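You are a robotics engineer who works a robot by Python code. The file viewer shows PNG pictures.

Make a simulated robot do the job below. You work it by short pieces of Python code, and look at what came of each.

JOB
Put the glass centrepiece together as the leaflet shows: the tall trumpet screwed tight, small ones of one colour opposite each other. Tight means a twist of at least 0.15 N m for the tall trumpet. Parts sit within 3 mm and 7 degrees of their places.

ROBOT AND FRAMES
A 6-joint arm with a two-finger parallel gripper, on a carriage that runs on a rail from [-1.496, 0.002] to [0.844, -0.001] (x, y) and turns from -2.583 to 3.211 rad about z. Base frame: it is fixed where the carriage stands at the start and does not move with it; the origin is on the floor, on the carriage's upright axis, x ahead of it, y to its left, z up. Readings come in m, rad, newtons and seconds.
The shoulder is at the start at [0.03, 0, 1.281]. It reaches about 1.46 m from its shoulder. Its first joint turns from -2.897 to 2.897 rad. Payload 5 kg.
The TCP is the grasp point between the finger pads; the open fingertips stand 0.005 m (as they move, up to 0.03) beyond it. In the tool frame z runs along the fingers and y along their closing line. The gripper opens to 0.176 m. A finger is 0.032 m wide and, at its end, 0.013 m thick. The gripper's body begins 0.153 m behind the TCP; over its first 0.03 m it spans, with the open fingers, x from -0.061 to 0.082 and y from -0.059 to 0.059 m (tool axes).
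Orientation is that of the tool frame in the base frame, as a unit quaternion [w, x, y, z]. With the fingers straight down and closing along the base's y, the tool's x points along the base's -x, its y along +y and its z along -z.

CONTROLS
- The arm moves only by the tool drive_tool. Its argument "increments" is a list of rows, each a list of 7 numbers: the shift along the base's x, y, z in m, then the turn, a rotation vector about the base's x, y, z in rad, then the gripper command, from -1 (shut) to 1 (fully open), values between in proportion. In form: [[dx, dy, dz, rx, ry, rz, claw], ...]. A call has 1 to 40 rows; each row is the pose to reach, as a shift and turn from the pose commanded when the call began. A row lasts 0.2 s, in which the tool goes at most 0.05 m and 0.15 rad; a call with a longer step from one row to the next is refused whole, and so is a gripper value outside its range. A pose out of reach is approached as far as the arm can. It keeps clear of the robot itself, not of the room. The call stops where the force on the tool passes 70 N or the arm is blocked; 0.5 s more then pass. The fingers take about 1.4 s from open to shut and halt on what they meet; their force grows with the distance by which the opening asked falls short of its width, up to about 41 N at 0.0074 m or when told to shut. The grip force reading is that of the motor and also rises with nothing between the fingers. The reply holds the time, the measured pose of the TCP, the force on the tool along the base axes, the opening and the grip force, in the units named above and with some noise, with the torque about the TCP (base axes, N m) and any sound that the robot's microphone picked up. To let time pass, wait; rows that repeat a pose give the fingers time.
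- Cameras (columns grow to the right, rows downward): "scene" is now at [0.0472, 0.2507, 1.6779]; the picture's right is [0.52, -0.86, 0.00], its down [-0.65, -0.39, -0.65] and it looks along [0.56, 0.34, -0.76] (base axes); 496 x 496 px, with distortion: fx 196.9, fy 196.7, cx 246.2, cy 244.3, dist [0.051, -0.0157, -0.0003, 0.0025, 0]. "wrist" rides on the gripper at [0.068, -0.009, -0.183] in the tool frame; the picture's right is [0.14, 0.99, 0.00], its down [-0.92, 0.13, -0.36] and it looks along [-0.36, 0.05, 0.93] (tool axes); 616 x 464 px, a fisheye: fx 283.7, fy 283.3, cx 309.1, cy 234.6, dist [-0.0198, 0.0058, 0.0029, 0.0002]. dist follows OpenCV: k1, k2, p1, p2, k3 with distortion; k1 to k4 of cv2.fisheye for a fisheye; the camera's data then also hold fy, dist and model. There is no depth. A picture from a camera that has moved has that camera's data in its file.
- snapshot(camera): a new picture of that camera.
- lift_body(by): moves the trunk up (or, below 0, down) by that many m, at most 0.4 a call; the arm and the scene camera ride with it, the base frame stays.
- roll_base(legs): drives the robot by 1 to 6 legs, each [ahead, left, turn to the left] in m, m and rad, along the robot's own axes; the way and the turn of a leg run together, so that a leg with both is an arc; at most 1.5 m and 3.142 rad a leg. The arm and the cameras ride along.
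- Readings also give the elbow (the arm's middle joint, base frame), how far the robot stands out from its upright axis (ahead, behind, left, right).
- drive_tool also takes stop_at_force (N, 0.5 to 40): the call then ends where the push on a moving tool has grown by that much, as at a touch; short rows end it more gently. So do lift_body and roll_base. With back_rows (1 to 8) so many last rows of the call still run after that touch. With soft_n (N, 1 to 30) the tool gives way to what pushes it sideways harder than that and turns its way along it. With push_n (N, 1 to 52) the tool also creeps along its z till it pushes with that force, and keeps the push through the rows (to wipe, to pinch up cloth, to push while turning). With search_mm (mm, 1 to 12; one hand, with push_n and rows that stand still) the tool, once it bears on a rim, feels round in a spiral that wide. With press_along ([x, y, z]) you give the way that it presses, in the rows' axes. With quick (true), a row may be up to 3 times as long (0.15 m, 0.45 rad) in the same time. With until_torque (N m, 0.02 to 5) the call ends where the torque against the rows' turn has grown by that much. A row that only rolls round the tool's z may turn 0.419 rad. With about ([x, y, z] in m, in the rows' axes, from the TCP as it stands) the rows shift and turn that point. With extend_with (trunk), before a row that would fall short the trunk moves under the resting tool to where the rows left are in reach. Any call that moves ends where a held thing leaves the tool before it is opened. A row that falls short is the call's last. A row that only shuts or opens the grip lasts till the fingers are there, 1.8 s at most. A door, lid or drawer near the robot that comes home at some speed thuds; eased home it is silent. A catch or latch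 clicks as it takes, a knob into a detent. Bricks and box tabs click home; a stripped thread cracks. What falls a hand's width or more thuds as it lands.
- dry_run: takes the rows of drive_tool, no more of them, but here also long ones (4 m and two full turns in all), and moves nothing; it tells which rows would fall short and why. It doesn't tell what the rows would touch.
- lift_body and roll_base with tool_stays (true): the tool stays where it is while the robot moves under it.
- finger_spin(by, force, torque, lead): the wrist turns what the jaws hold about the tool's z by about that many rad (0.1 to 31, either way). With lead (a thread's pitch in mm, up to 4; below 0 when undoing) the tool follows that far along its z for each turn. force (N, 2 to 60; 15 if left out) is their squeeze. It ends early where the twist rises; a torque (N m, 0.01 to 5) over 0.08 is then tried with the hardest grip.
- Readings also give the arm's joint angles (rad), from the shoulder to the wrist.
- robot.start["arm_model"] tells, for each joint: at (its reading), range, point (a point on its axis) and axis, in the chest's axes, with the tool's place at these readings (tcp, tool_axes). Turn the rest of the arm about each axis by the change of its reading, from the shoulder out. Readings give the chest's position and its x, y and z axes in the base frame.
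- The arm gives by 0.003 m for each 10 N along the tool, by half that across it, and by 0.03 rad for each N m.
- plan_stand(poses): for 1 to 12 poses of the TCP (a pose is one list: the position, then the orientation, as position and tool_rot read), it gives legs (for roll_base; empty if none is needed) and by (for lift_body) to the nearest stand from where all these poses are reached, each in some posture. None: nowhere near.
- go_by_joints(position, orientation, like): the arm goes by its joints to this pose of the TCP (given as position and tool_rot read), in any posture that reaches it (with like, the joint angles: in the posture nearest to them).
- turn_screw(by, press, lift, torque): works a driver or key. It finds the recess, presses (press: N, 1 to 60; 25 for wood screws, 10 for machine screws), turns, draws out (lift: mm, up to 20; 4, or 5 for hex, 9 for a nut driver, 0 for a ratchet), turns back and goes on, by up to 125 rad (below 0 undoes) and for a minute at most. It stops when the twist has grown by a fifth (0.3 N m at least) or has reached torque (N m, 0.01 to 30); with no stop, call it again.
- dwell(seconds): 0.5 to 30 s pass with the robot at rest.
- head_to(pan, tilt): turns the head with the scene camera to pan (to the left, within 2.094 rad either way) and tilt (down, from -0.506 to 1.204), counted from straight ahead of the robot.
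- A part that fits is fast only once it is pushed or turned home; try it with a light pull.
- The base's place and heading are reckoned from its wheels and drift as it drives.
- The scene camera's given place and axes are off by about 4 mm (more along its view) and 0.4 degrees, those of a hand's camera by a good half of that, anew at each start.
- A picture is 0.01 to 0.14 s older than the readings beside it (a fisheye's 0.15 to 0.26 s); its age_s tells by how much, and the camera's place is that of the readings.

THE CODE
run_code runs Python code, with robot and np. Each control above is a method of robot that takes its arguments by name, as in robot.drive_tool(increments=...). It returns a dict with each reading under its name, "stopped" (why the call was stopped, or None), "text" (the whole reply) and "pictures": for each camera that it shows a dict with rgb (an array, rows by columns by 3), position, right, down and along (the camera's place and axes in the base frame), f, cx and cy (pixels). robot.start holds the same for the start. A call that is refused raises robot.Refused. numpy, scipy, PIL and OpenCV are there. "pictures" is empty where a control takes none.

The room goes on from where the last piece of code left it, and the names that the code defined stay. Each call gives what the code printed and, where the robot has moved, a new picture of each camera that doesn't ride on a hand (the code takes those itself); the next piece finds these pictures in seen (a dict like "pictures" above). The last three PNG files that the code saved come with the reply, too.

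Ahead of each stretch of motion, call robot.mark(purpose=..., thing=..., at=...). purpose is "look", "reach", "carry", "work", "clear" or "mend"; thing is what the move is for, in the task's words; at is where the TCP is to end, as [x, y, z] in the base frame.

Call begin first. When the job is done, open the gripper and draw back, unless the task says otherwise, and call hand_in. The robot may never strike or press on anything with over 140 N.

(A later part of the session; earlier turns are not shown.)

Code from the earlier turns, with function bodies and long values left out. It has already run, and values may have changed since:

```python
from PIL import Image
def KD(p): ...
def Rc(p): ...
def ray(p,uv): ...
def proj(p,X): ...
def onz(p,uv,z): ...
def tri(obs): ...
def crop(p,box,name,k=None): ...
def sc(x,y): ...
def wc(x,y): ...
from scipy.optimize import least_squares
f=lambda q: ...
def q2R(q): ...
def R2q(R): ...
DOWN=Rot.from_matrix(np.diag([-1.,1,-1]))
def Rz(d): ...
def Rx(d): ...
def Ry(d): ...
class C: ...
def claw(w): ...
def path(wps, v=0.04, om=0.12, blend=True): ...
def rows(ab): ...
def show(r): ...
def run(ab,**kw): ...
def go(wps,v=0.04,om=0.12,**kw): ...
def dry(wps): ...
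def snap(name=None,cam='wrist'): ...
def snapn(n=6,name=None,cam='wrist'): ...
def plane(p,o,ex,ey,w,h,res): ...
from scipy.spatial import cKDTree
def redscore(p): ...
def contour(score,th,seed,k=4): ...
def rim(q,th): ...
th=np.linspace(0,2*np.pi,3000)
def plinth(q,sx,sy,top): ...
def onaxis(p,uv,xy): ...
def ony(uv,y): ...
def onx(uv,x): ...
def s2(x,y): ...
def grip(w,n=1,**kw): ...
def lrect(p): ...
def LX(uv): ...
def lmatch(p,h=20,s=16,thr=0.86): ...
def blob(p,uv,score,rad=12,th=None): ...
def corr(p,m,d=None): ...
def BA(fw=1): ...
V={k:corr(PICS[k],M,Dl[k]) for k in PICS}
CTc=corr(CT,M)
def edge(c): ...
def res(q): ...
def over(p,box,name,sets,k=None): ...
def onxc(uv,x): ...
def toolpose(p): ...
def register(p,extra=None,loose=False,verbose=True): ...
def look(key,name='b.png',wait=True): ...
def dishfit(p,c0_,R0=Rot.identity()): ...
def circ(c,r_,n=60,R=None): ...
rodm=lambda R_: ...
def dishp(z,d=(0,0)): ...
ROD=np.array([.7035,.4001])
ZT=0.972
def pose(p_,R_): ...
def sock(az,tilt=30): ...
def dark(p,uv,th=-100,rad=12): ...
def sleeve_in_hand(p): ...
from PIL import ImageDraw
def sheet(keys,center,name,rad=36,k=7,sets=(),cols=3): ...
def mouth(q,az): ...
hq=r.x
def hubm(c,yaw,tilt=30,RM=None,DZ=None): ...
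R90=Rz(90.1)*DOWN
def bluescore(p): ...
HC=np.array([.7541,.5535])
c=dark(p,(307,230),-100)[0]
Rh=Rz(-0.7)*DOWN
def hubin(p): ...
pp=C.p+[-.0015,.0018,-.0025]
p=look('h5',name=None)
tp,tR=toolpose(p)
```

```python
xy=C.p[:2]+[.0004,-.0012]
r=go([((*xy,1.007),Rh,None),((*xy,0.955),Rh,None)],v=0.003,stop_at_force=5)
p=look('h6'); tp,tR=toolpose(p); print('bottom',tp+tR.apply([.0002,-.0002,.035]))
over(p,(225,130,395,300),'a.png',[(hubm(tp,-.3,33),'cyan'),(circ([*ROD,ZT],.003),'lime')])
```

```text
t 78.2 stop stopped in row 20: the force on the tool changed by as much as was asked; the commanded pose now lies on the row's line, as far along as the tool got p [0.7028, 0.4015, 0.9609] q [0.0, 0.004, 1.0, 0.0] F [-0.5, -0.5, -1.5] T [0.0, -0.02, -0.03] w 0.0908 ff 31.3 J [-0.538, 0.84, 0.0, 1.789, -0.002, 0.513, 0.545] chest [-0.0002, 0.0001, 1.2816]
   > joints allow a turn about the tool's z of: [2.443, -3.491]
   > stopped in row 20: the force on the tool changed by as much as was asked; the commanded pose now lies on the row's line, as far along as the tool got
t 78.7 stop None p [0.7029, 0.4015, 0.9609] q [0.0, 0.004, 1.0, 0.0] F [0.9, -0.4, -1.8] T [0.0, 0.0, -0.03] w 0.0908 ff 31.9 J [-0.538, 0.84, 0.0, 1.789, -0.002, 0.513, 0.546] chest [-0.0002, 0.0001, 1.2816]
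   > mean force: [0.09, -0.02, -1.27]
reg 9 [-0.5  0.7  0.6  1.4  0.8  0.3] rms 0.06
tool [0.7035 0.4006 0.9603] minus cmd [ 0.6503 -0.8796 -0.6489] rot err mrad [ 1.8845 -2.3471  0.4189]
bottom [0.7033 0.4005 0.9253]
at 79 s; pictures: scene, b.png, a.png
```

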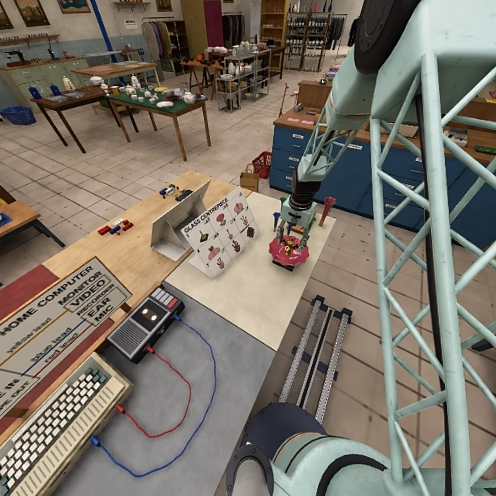

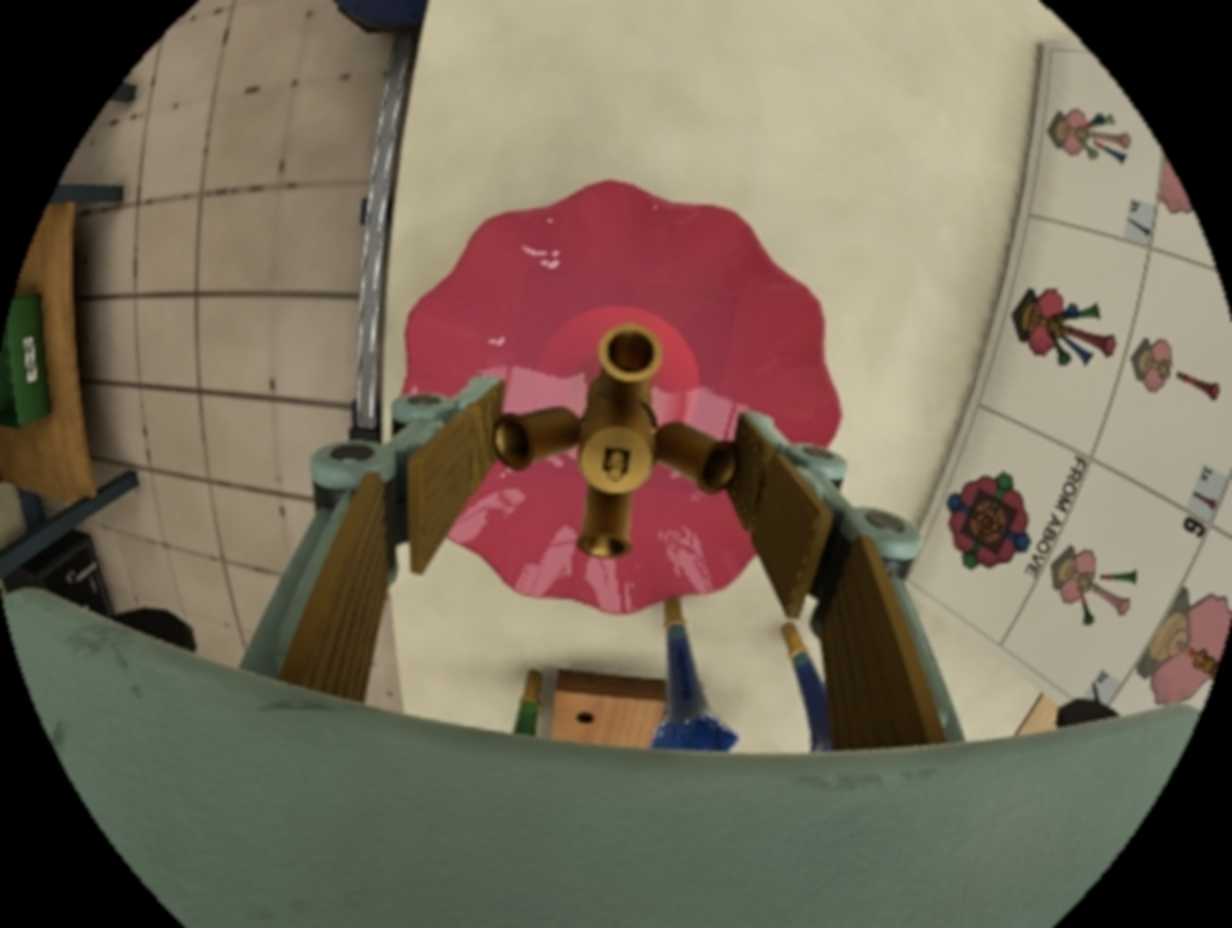

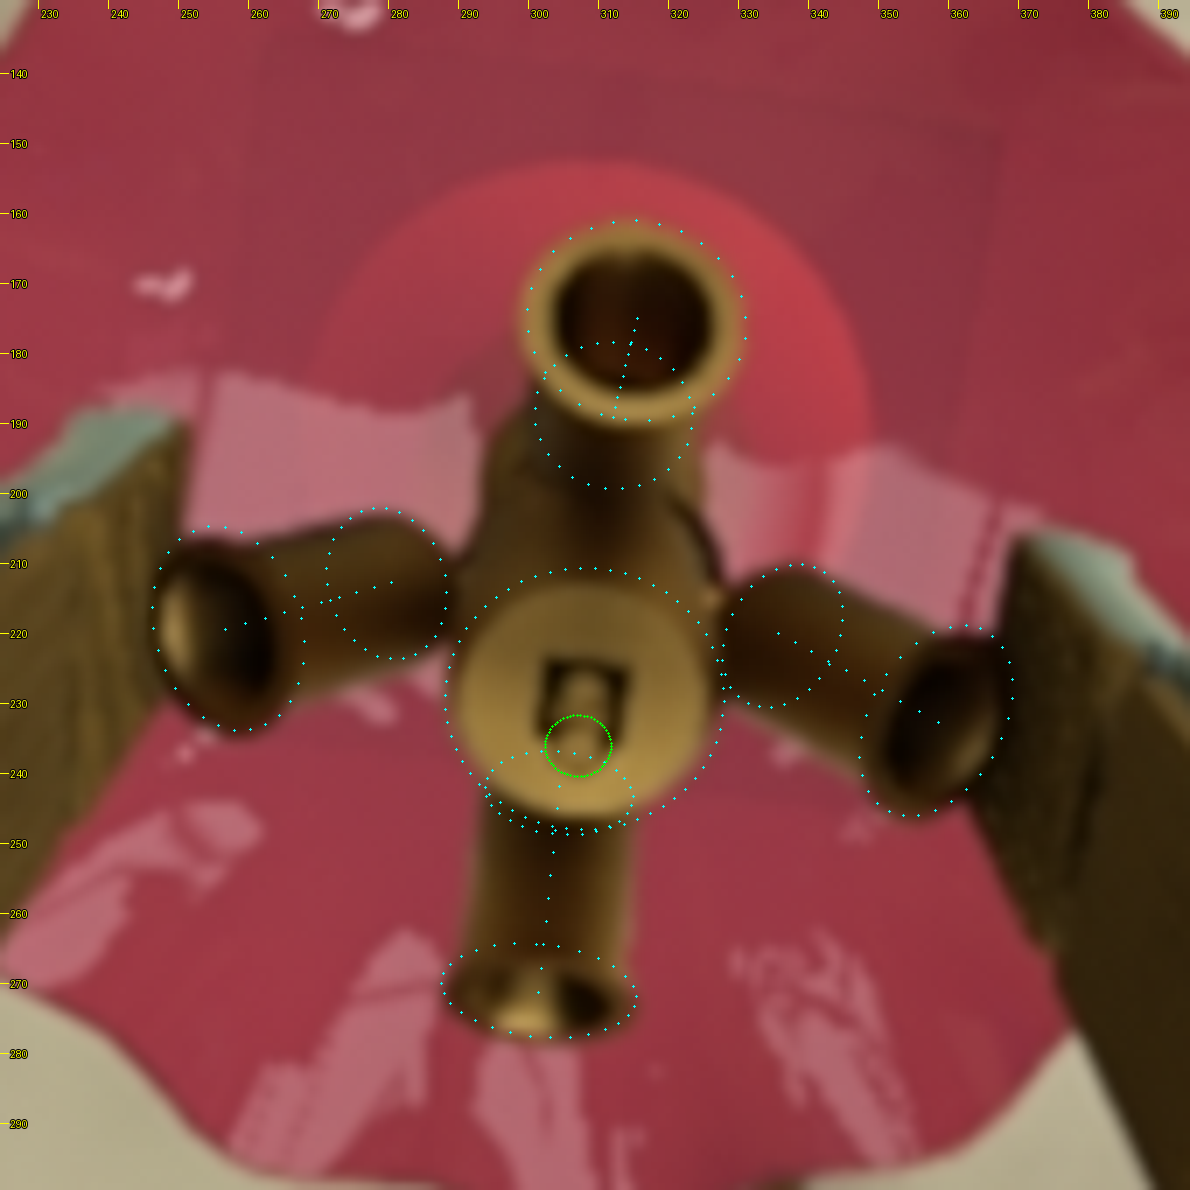

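```python
C.R=Rh
r=run([(C.p+[0,0,-.0025],Rh,C.w)])
robot.mark(purpose='clear',thing='four-socket hub',at=[*ROD,1.08])
r=grip(0.104)
p=look('h7',wait=False)
for z in(.956,.958,.960): print(z,proj(p,[*ROD,z]),proj(p,[ROD[0]-hq[2],ROD[1],z-.0077]))
over(p,(225,130,395,300),'a.png',[(hubm([*ROD,.958],-.3,33),'cyan'),(circ([*ROD,ZT],.003),'lime')])
crop(V['s2'],(310,260,420,390),'c.png')
```

```text
t 79.3 stop None p [0.7031, 0.4012, 0.9609] q [0.0, 0.004, 1.0, -0.001] F [0.0, 0.0, 7.4] T [0.0, 0.04, -0.02] w 0.0908 ff 31.8 J [-0.536, 0.84, 0.0, 1.789, -0.003, 0.513, 0.546] chest [-0.0006, 0.0, 1.2817]
   > joints allow a turn about the tool's z of: [2.443, -3.491]
t 80.5 stop None p [0.7032, 0.4011, 0.9608] q [0.0, 0.004, 1.0, 0.0] F [-0.6, -0.5, -0.4] T [0.03, 0.0, -0.01] w 0.1036 ff 0.0 J [-0.536, 0.84, 0.0, 1.789, -0.002, 0.513, 0.545] chest [-0.0002, 0.0001, 1.2816]
   > mean force: [-0.18, -0.04, 0.45]
   > joints allow a turn about the tool's z of: [2.443, -3.491]
reg 8 [-0.7  0.7  0.4  1.6  1.  -0.2] rms 0.03
tool [0.7036 0.4002 0.9601] minus cmd [ 0.8379 -1.2694  1.6996] rot err mrad [ 2.1755 -2.2935  4.0655]
0.956 [307.8704 227.5281] [314.9004 173.8004]
0.958 [307.859  228.5161] [314.9599 174.2543]
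0.96 [307.8475 229.5234] [315.0207 174.7176]
at 81 s; pictures: scene, b.png, a.png, c.png
```

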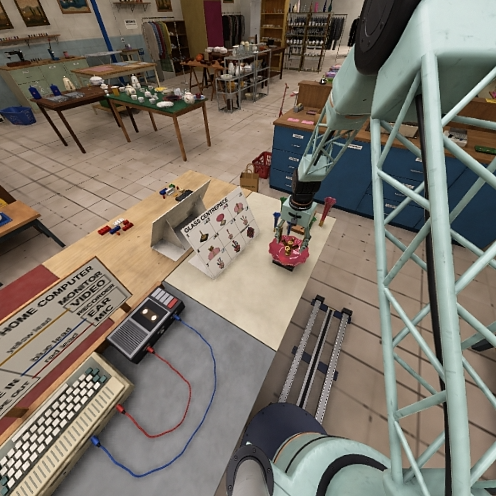

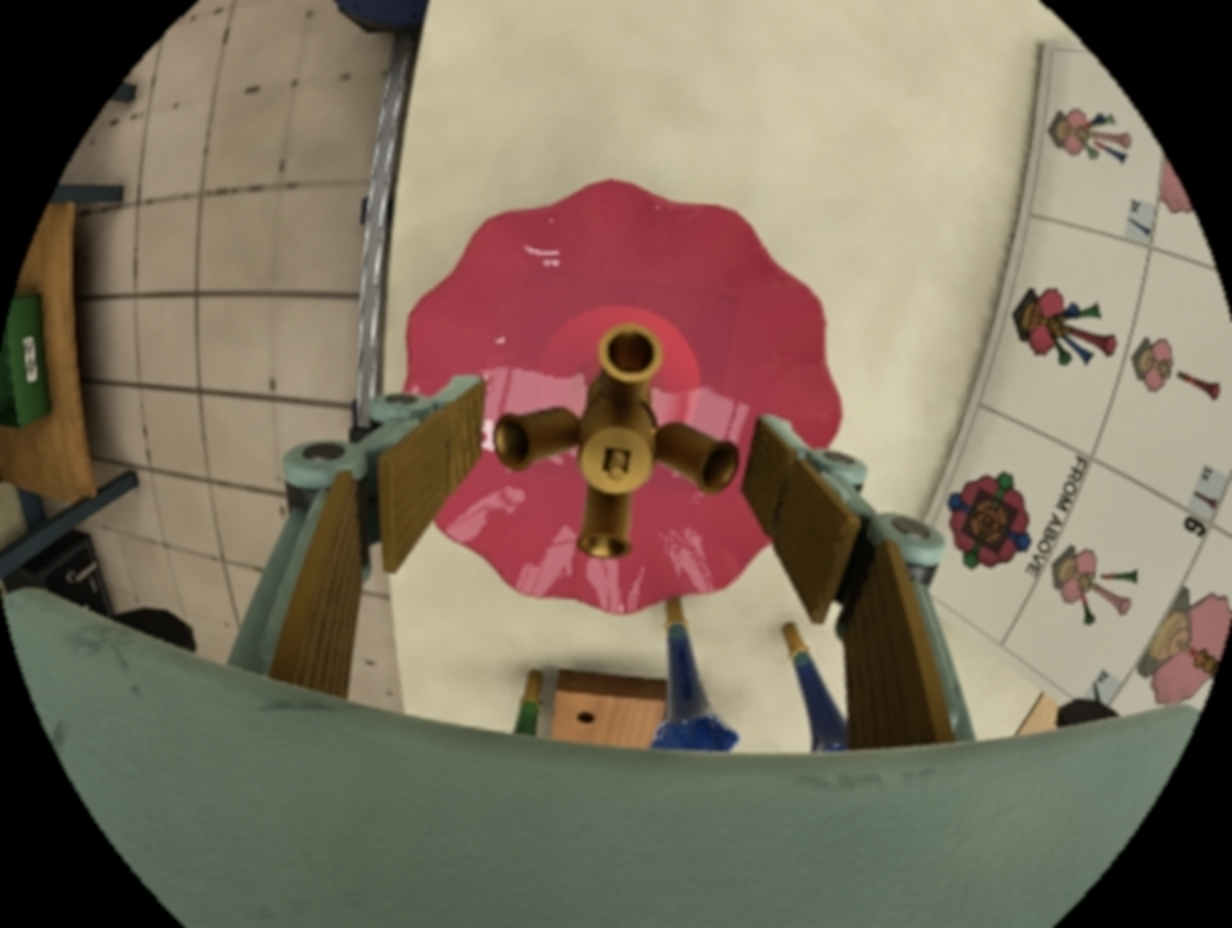

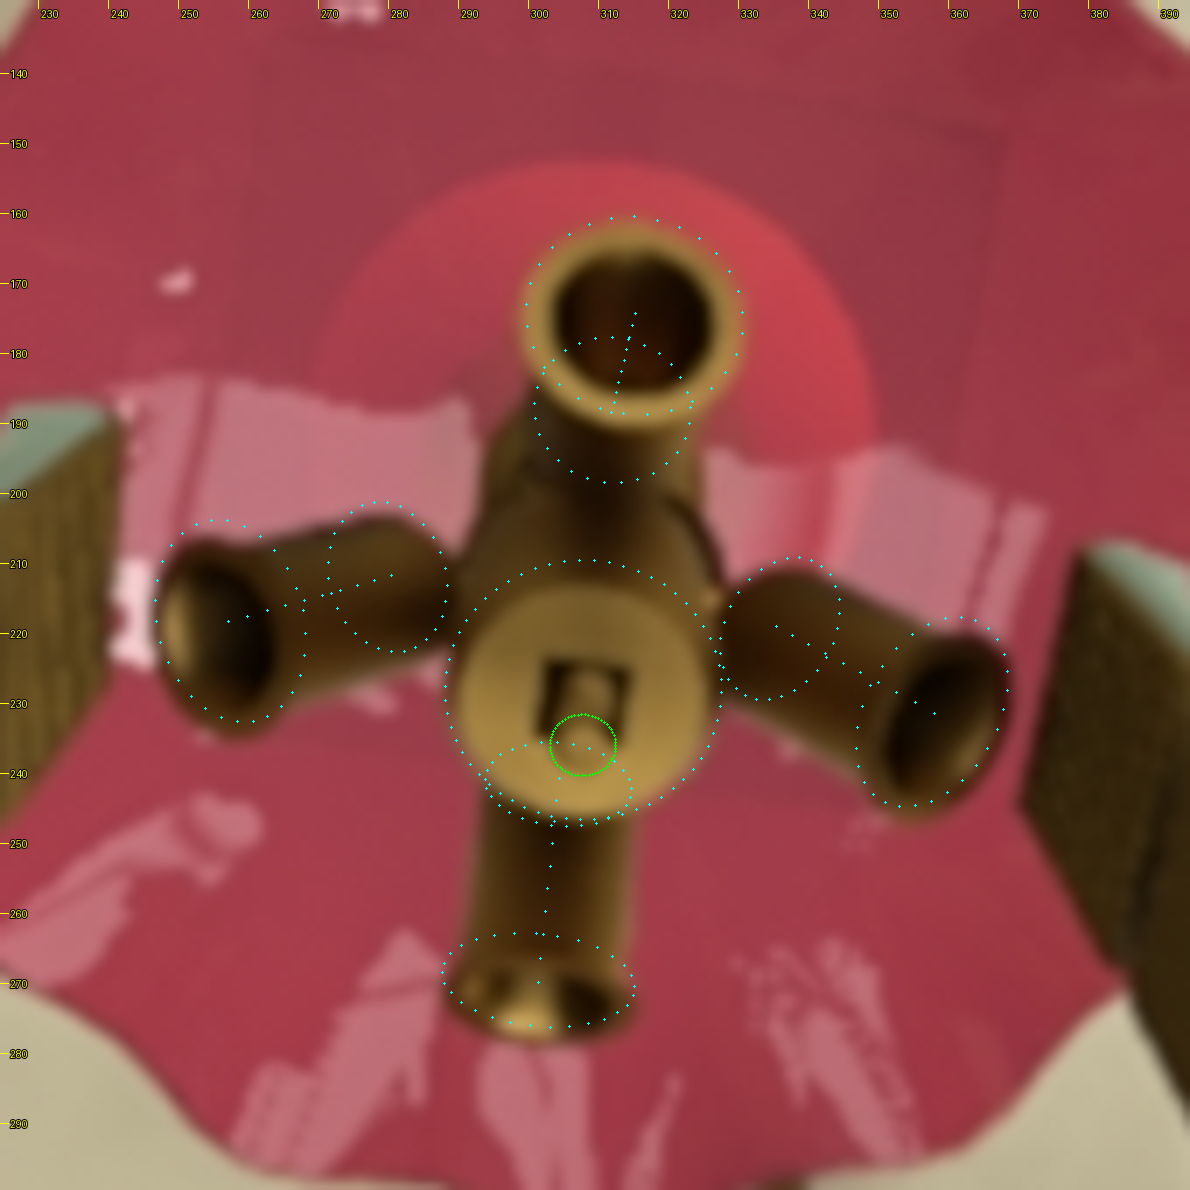

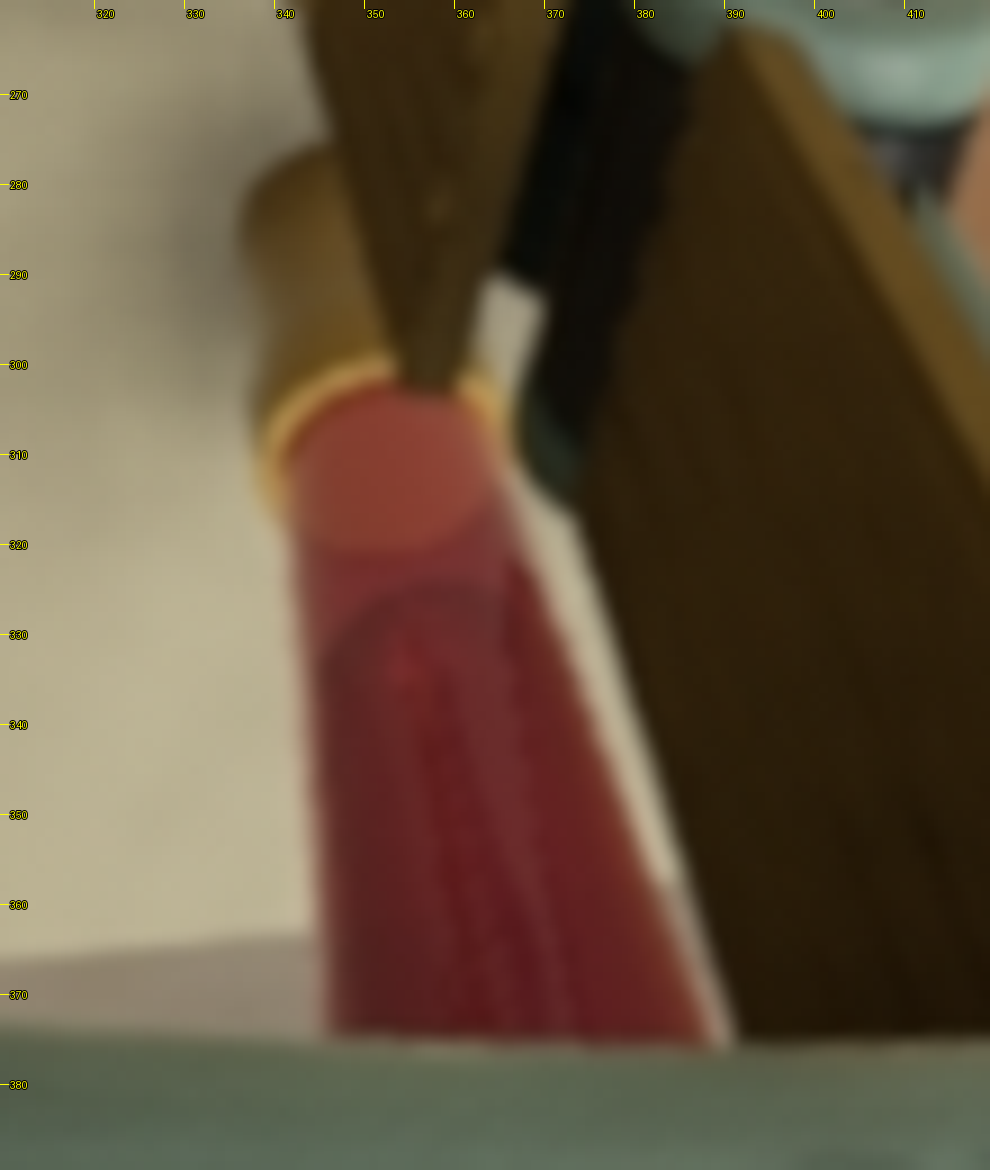

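```python
HT=0.960
def mouthw(az): return np.array([ROD[0]+.0365*np.cos(np.radians(az-.3)),ROD[1]+.0365*np.sin(np.radians(az-.3)),HT-.0075])
for d_ in(.08,.10,.12):
    sh=np.array([d_,0,0]); print(d_)
    for k,(p_,R_) in {'tall':((1.061,.323,1.2),DOWN),'g1':((1.017,.573,1.15),DOWN),'g1b':((1.017,.573,.96),DOWN),**{az:(mouthw(az)+sock(az,35).apply([0,0,.2]),sock(az,35)*DOWN) for az in(0,90,180)}}.items():
        print('  ',k,end=': '); dry([((.65,.35,1.15),DOWN,None),(np.array(p_)-sh,R_,None)])
```

```text
0.08
   tall: every row is in reach
   g1: every row is in reach
   g1b: every row is in reach
   0: every row is in reach
   90: every row is in reach
   180: would fall short: row 10, 11, 12, 13 (row 10: the arm would meet the robot's body; short by 0.025 m and 0.087 rad; the last pose is in reach with the trunk moved by 0.05 m; with extend_with the robot looks for a place from which the rows are in reach)
0.1
   tall: every row is in reach
   g1: every row is in reach
   g1b: every row is in reach
   0: every row is in reach
   90: every row is in reach
   180: would fall short: row 10, 11, 12, 13 (row 10: the arm would meet the robot's body; short by 0.033 m and 0.105 rad; the last pose is in reach with the trunk moved by 0.05 m; with extend_with the robot looks for a place from which the rows are in reach)
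0.12
   tall: every row is in reach
   g1: every row is in reach
   g1b: every row is in reach
   0: every row is in reach
   90: every row is in reach
   180: would fall short: row 9, 10, 11, 12, 13 (row 9: the arm would meet the robot's body; short by 0.006 m and 0.017 rad; the last pose is in reach with the trunk moved by 0.05 m; with extend_with the robot looks for a place from which the rows are in reach)
at 81 s; pictures: scene
```

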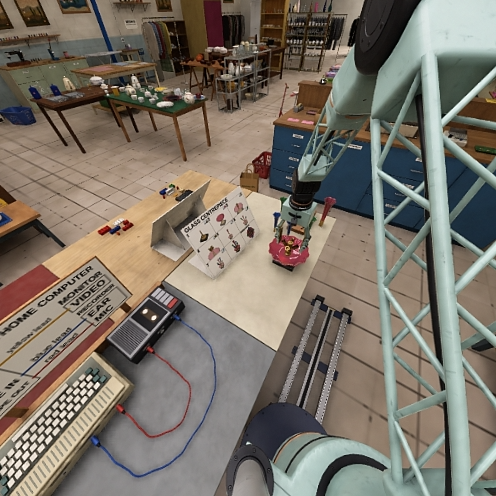

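```python
r=robot.lift_body(by=0.095); show(r); print(r['robot x, y, heading'])
robot.mark(purpose='reach',thing='tall trumpet',at=[1.061,0.323,1.0])
r=robot.roll_base(legs=[[0.10,0,0]]); show(r); print(r['robot x, y, heading'],r['chest axes'])
C.p=np.array(r['position']); C.R=q2R(r['tool_rot'])
p=look('m1')
```

```text
t 82.2 stop None p [0.7053, 0.401, 1.0544] q [0.0, 0.004, 1.0, -0.001] F [0.3, 0.0, -0.1] T [0.02, 0.0, 0.01] w 0.1036 ff 0.0 J [-0.536, 0.841, 0.0, 1.789, -0.002, 0.513, 0.545] chest [0.0016, -0.001, 1.375]
[0.0027, 0.0011, 0.002]
t 83.6 stop None p [0.7998, 0.3971, 1.0553] q [-0.001, 0.006, 1.0, -0.001] F [0.1, 0.3, -1.0] T [-0.02, -0.02, -0.02] w 0.1036 ff 0.2 J [-0.536, 0.841, 0.0, 1.789, 0.0, 0.513, 0.545] chest [0.0948, 0.0007, 1.376]
[0.0911, -0.0023, -0.007] [[1.0, -0.0047, -0.0001], [0.0047, 1.0, 0.0], [0.0001, 0.0, 1.0]]
t 84.1 stop None p [0.8002, 0.3971, 1.0556] q [-0.001, 0.006, 1.0, -0.001] F [0.6, 0.1, 0.4] T [-0.01, -0.01, 0.0] w 0.1036 ff 0.0 J [-0.536, 0.84, 0.0, 1.789, -0.002, 0.513, 0.545] chest [0.0951, 0.0007, 1.376]
   > mean force: [0.09, 0.34, -0.04]
reg 12 [-0.2  0.5  0.3  1.   0.   0.3] rms 0.06
tool [0.7992 0.3966 1.0545] minus cmd [-0.6127 -0.5052 -0.7868] rot err mrad [ 4.2379 -3.7711 -1.0906]
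at 84 s; pictures: scene, b.png
```

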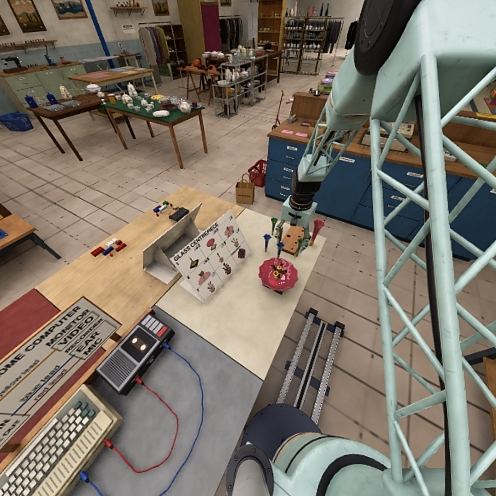

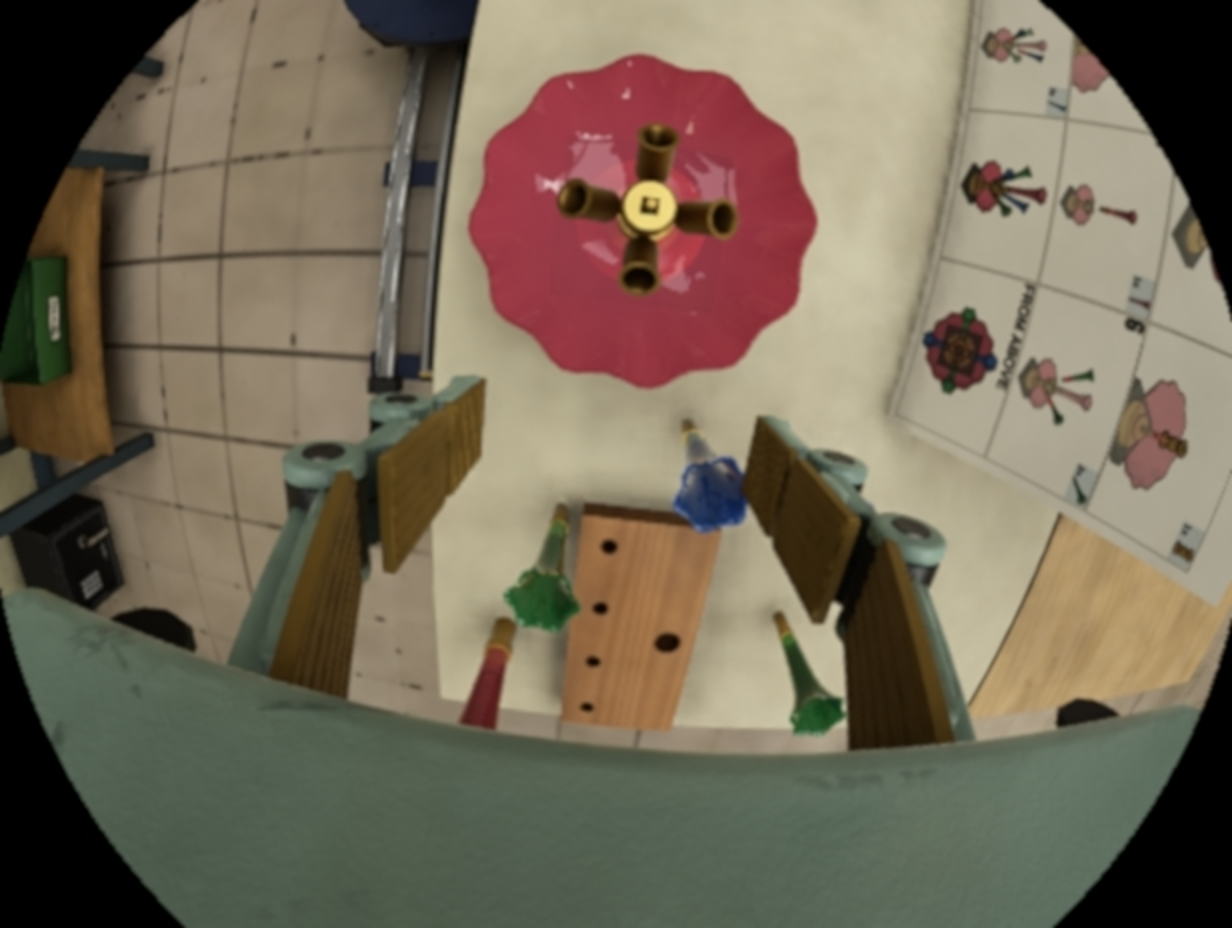

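```python
def greenscore(p): a=p['rgb'].astype(float); return a[...,1]-a[...,0]
def bell(q,th=th):
    cx,cy,z,r0,a,t0=q; r_=r0+a*np.cos(6*(th-np.radians(t0)))
    return np.c_[cx+r_*np.cos(th),cy+r_*np.sin(th),z+0*th]
def topview(keys,c,name,half=.04,res=.0002,sets=()):
    ims=[]
    for k,c_ in zip(keys,c):
        im=Image.fromarray(plane(V[k],np.array(c_)+[-half,half,0],[1,0,0],[0,-1,0],2*half,2*half,res)); d=ImageDraw.Draw(im); n_=im.size[0]
        d.line([n_/2,0,n_/2,n_],fill='yellow');d.line([0,n_/2,n_,n_/2],fill='yellow'); d.text((4,4),k,fill='white')
        for X in sets:
            for x,y,_ in X: u,v=(x-c_[0]+half)/res,(c_[1]+half-y)/res; d.ellipse([u-1,v-1,u+1,v+1],fill='cyan')
        ims.append(np.array(im))
    while len(ims)%3: ims.append(ims[0]*0)
    Image.fromarray(np.vstack([np.hstack(ims[i:i+3]) for i in range(0,len(ims),3)])).save(name)
TP={'tall':[1.0625,.3235,1.004],'g2':[.9330,.3672,.952],'g1':[1.0175,.573,.952],'b2':[.8505,.457,.952],'b1':[.8672,.547,.952]}
topview(['s1','s1','s3','s1','m1','h1','m1','h1','h1'],[TP[k] for k in('tall','g2','g2','g1','g1','g1','b2','b2','b1')],'a.png')
```

```text
at 84 s; pictures: a.png
```

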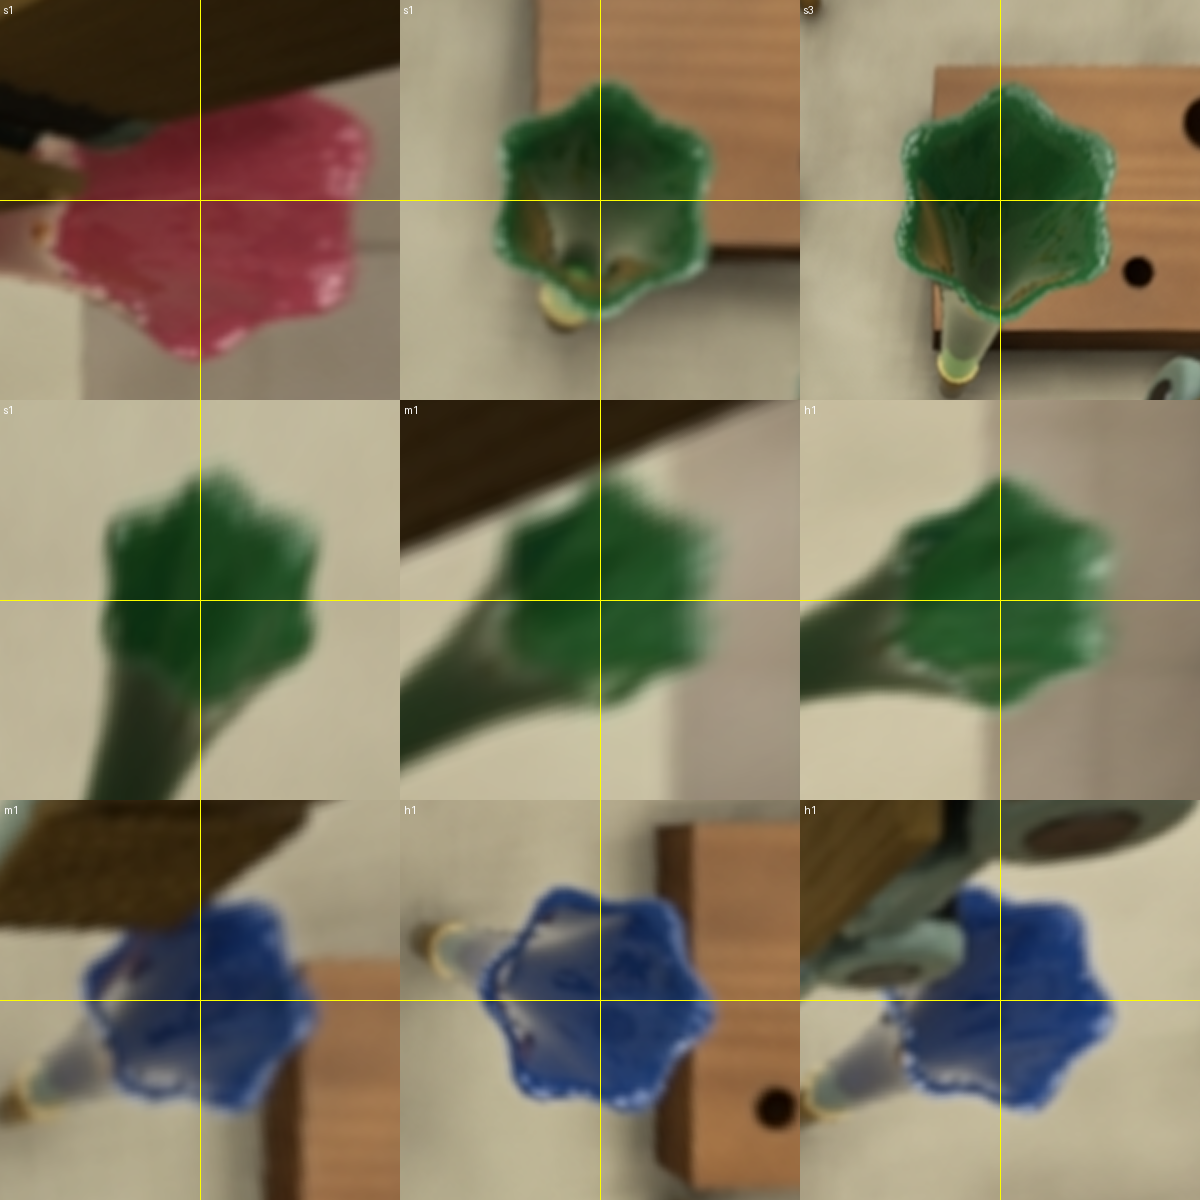

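```python
Rt=Rz(26)*DOWN
r=go([((1.05,0.327,1.075),Rt,0.085),((1.0635,0.3235,1.055),Rt,0.085)],v=0.04)
p=look('t1')
topview(['s1','t1'],[TP['tall']]*2,'a.png',half=.05)
crop(p,(240,140,380,280),'c.png')
```

```text
t 86.7 stop None p [1.0644, 0.3206, 1.0543] q [0.001, -0.224, 0.975, 0.002] F [-0.1, -0.1, -0.7] T [-0.02, 0.0, -0.03] w 0.0854 ff 0.1 J [-0.333, 1.082, 0.0, 1.15, 0.003, 0.908, -0.126] chest [0.0952, 0.0007, 1.376]
   > joints allow a turn about the tool's z of: [3.142, -2.793]
t 87.2 stop None p [1.0644, 0.3206, 1.0543] q [0.001, -0.224, 0.975, 0.001] F [0.8, -0.7, 0.6] T [0.01, 0.0, -0.01] w 0.0854 ff 0.0 J [-0.333, 1.082, 0.0, 1.152, 0.003, 0.906, -0.124] chest [0.0952, 0.0007, 1.376]
   > mean force: [-0.04, -0.46, -0.17]
reg 3 [-0.3 -0.4 -0.2 -0.9  0.2  0.9] rms 0.08
tool [1.0633 0.3216 1.0547] minus cmd [-0.2423 -1.9307 -0.334 ] rot err mrad [ 5.0688 -1.7666 -2.3839]
at 87 s; pictures: scene, b.png, a.png, c.png
```

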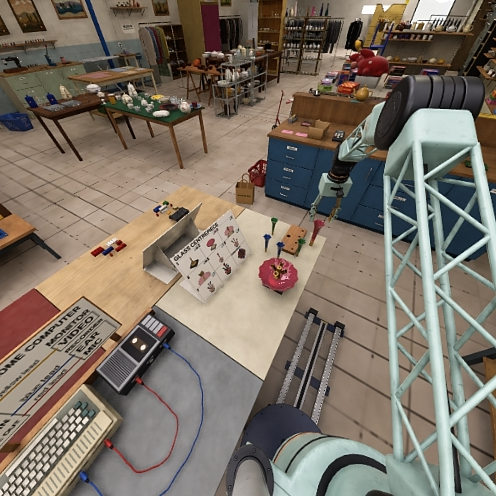

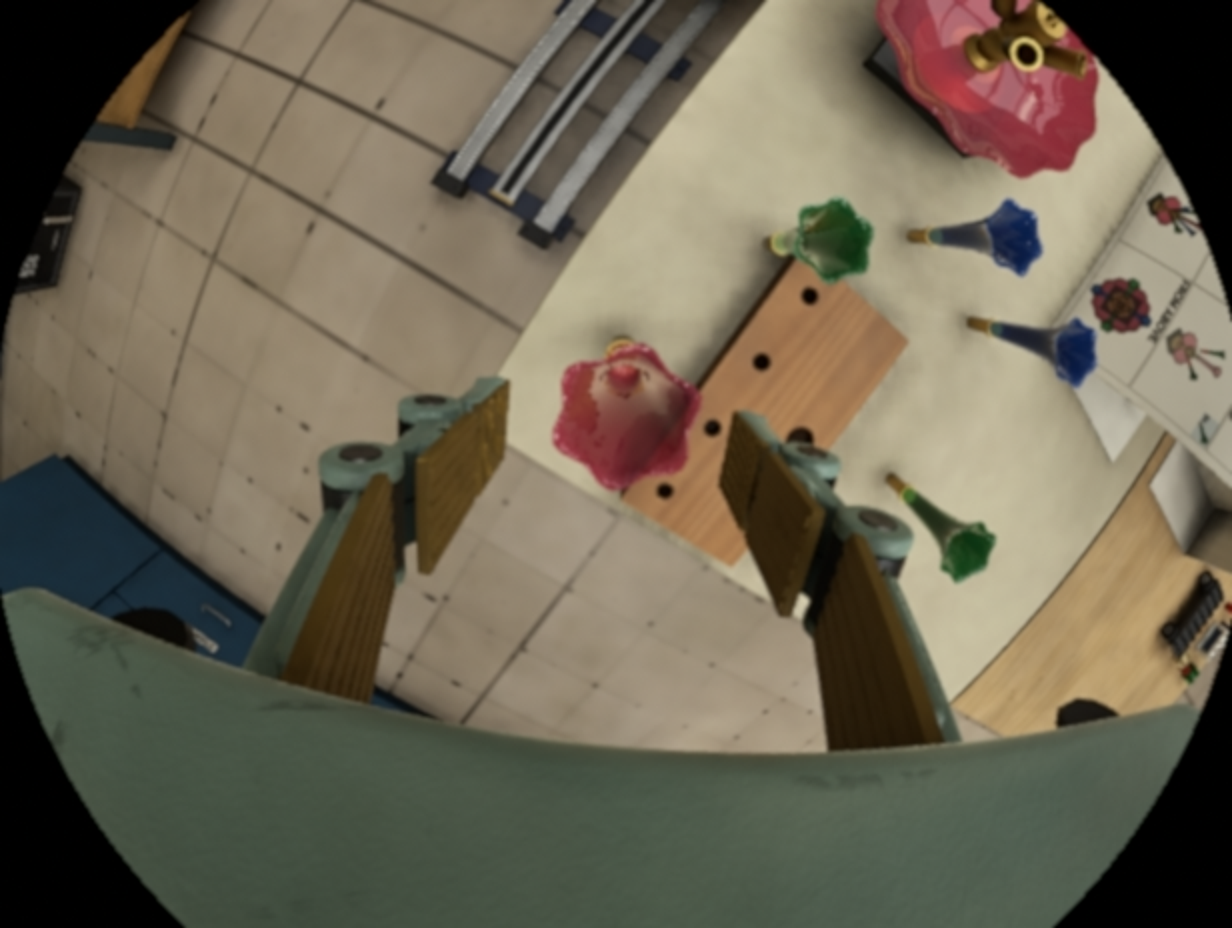

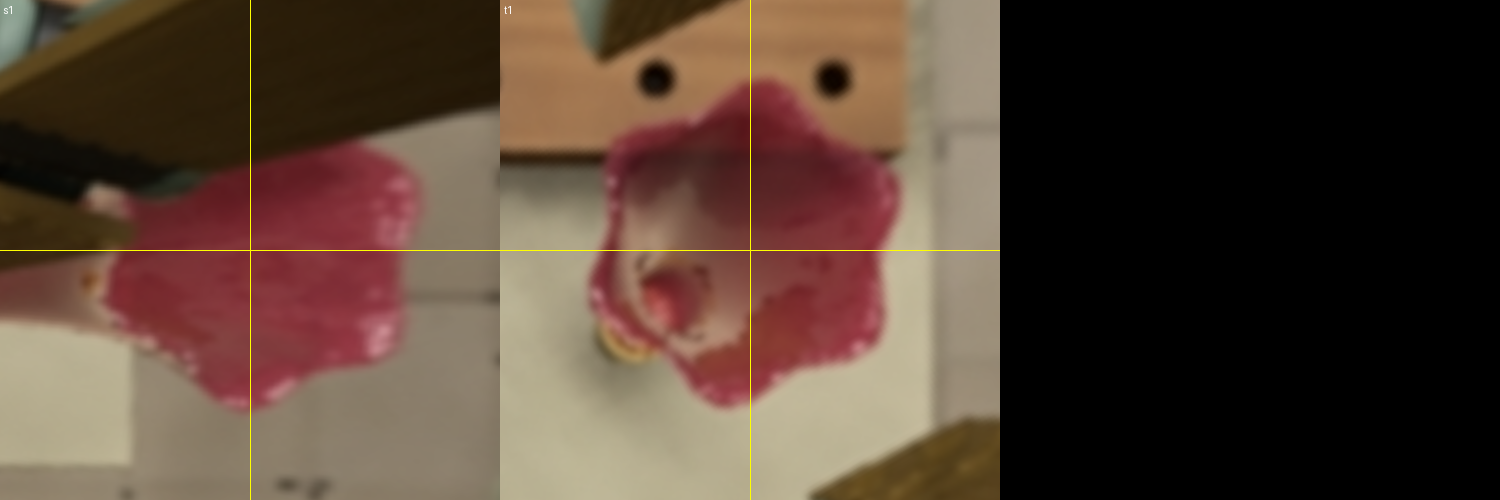

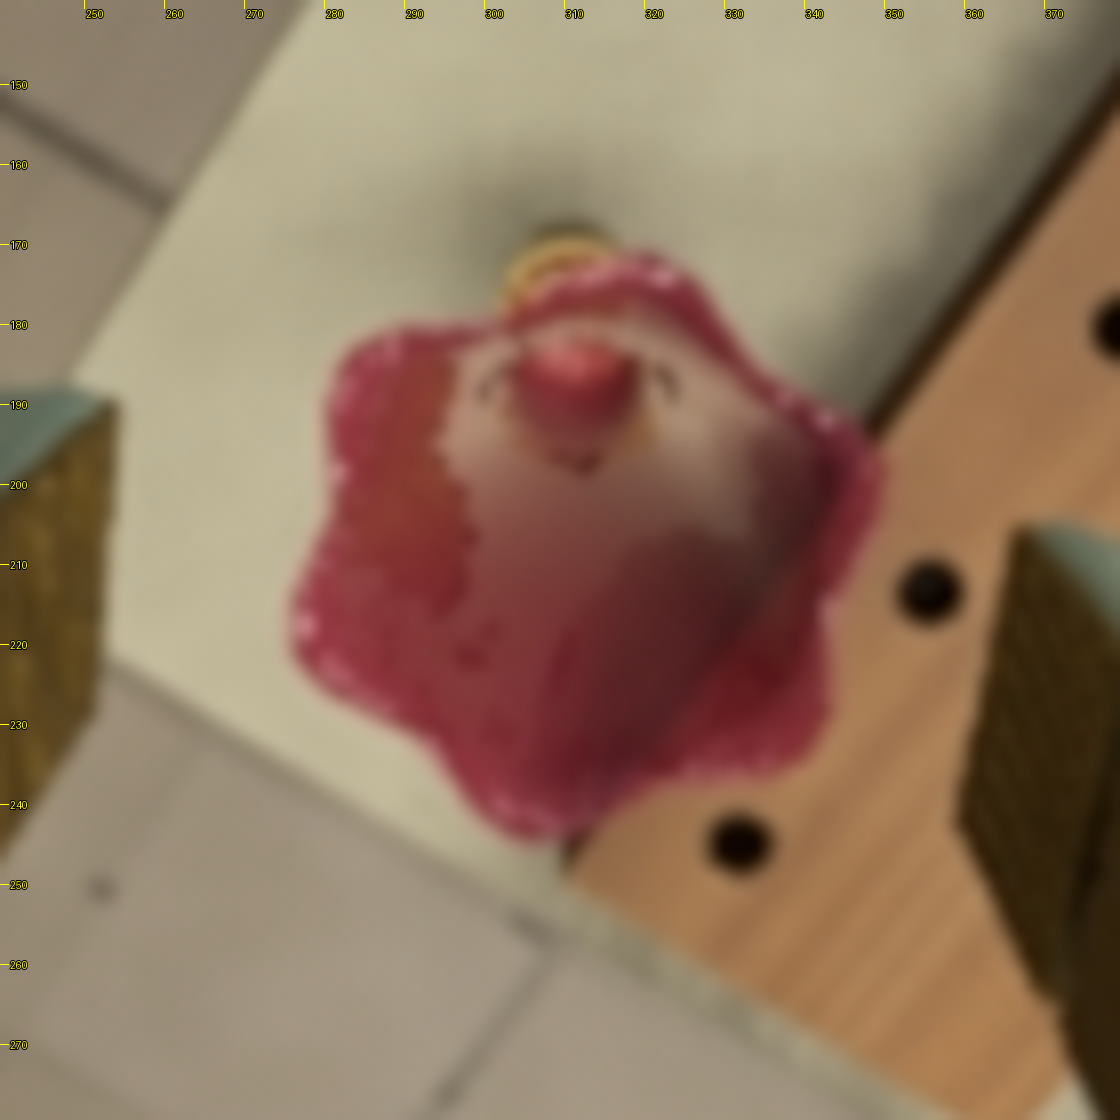

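```python
def sdist(P,c):
    d,i=cKDTree(P).query(c); t=P[(i+2)%len(P)]-P[i-2]; t/=np.linalg.norm(t,axis=1)[:,None]; e_=c-P[i]; return e_[:,0]*t[:,1]-e_[:,1]*t[:,0]
def pinkscore(p): a=p['rgb'].astype(float); return (a[...,0]-a[...,1])+1.6*(a[...,2]-a[...,1])
ca=contour(pinkscore(V['t1']),35,(290,215)); cb=contour(pinkscore(V['s1']),35,(345,335)); cb=cb[(cb[:,1]>315)&(cb[:,0]<370)|(cb[:,1]>345)]
r=least_squares(lambda q:np.r_[sdist(proj(V['t1'],bell(q)),ca),sdist(proj(V['s1'],bell(q)),cb)],[1.06,.3243,1.009,.03,.003,23.5],loss='cauchy',x_scale=[.001]*5+[1]); tq=r.x; print(tq,np.median(abs(r.fun)))
Rt=Rz(tq[5])*DOWN
r=go([((tq[0],tq[1]+.001,1.04),Rt,0.08),((tq[0],tq[1]+.0005,tq[2]+.002),Rt,0.074)],v=0.012)
p=look('t2')
def bellin(p,q,score,th_,seed,fixz=None):
    c=contour(score(p),th_,seed); tp,tR=toolpose(p)
    r=least_squares(lambda x:sdist(proj(p,bell([x[0],x[1],q[2],q[3],q[4],x[2]])),c),[q[0],q[1],q[5]],loss='cauchy',x_scale=[.001,.001,1])
    X=np.array([*r.x[:2],q[2]]); print('bell',X,r.x[2],'in tool',tR.inv().apply(X-tp),'med',np.median(abs(r.fun)).round(2)); return X,X-tp
X,off=bellin(p,tq,pinkscore,35,(285,240))
over(p,(240,150,380,290),'a.png',[(bell([*X,*tq[3:]],th[::20]),'cyan'),(circ([*X[:2],.82],.01),'lime')])
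```

```text
[ 1.0601  0.324   1.0097  0.0293  0.0027 22.1835] 0.17899443210029414
t 88.9 stop None p [1.0612, 0.3234, 1.012] q [0.0, -0.193, 0.981, 0.001] F [-0.8, -0.3, -0.5] T [0.0, -0.04, 0.0] w 0.0745 ff 0.2 J [-0.337, 1.122, 0.0, 1.157, 0.003, 0.864, -0.059] chest [0.0951, 0.0006, 1.376]
   > joints allow a turn about the tool's z of: [2.967, -2.967]
t 89.4 stop None p [1.0613, 0.3234, 1.0119] q [0.001, -0.193, 0.981, 0.001] F [-0.1, 0.0, -0.6] T [-0.03, -0.01, 0.01] w 0.0745 ff 0.0 J [-0.337, 1.122, 0.0, 1.157, 0.003, 0.862, -0.059] chest [0.0952, 0.0007, 1.376]
   > mean force: [0.05, -0.11, 0.07]
no registration
tool [1.0619 0.3237 1.0125] minus cmd [ 1.8165 -0.739   0.7839] rot err mrad [3.8223 1.8232 0.3948]
bell [1.0622 0.3242 1.0097] 22.272707172688154 in tool [-0.0005  0.0003  0.0028] med 0.14
at 89 s; pictures: scene, b.png, a.png
```

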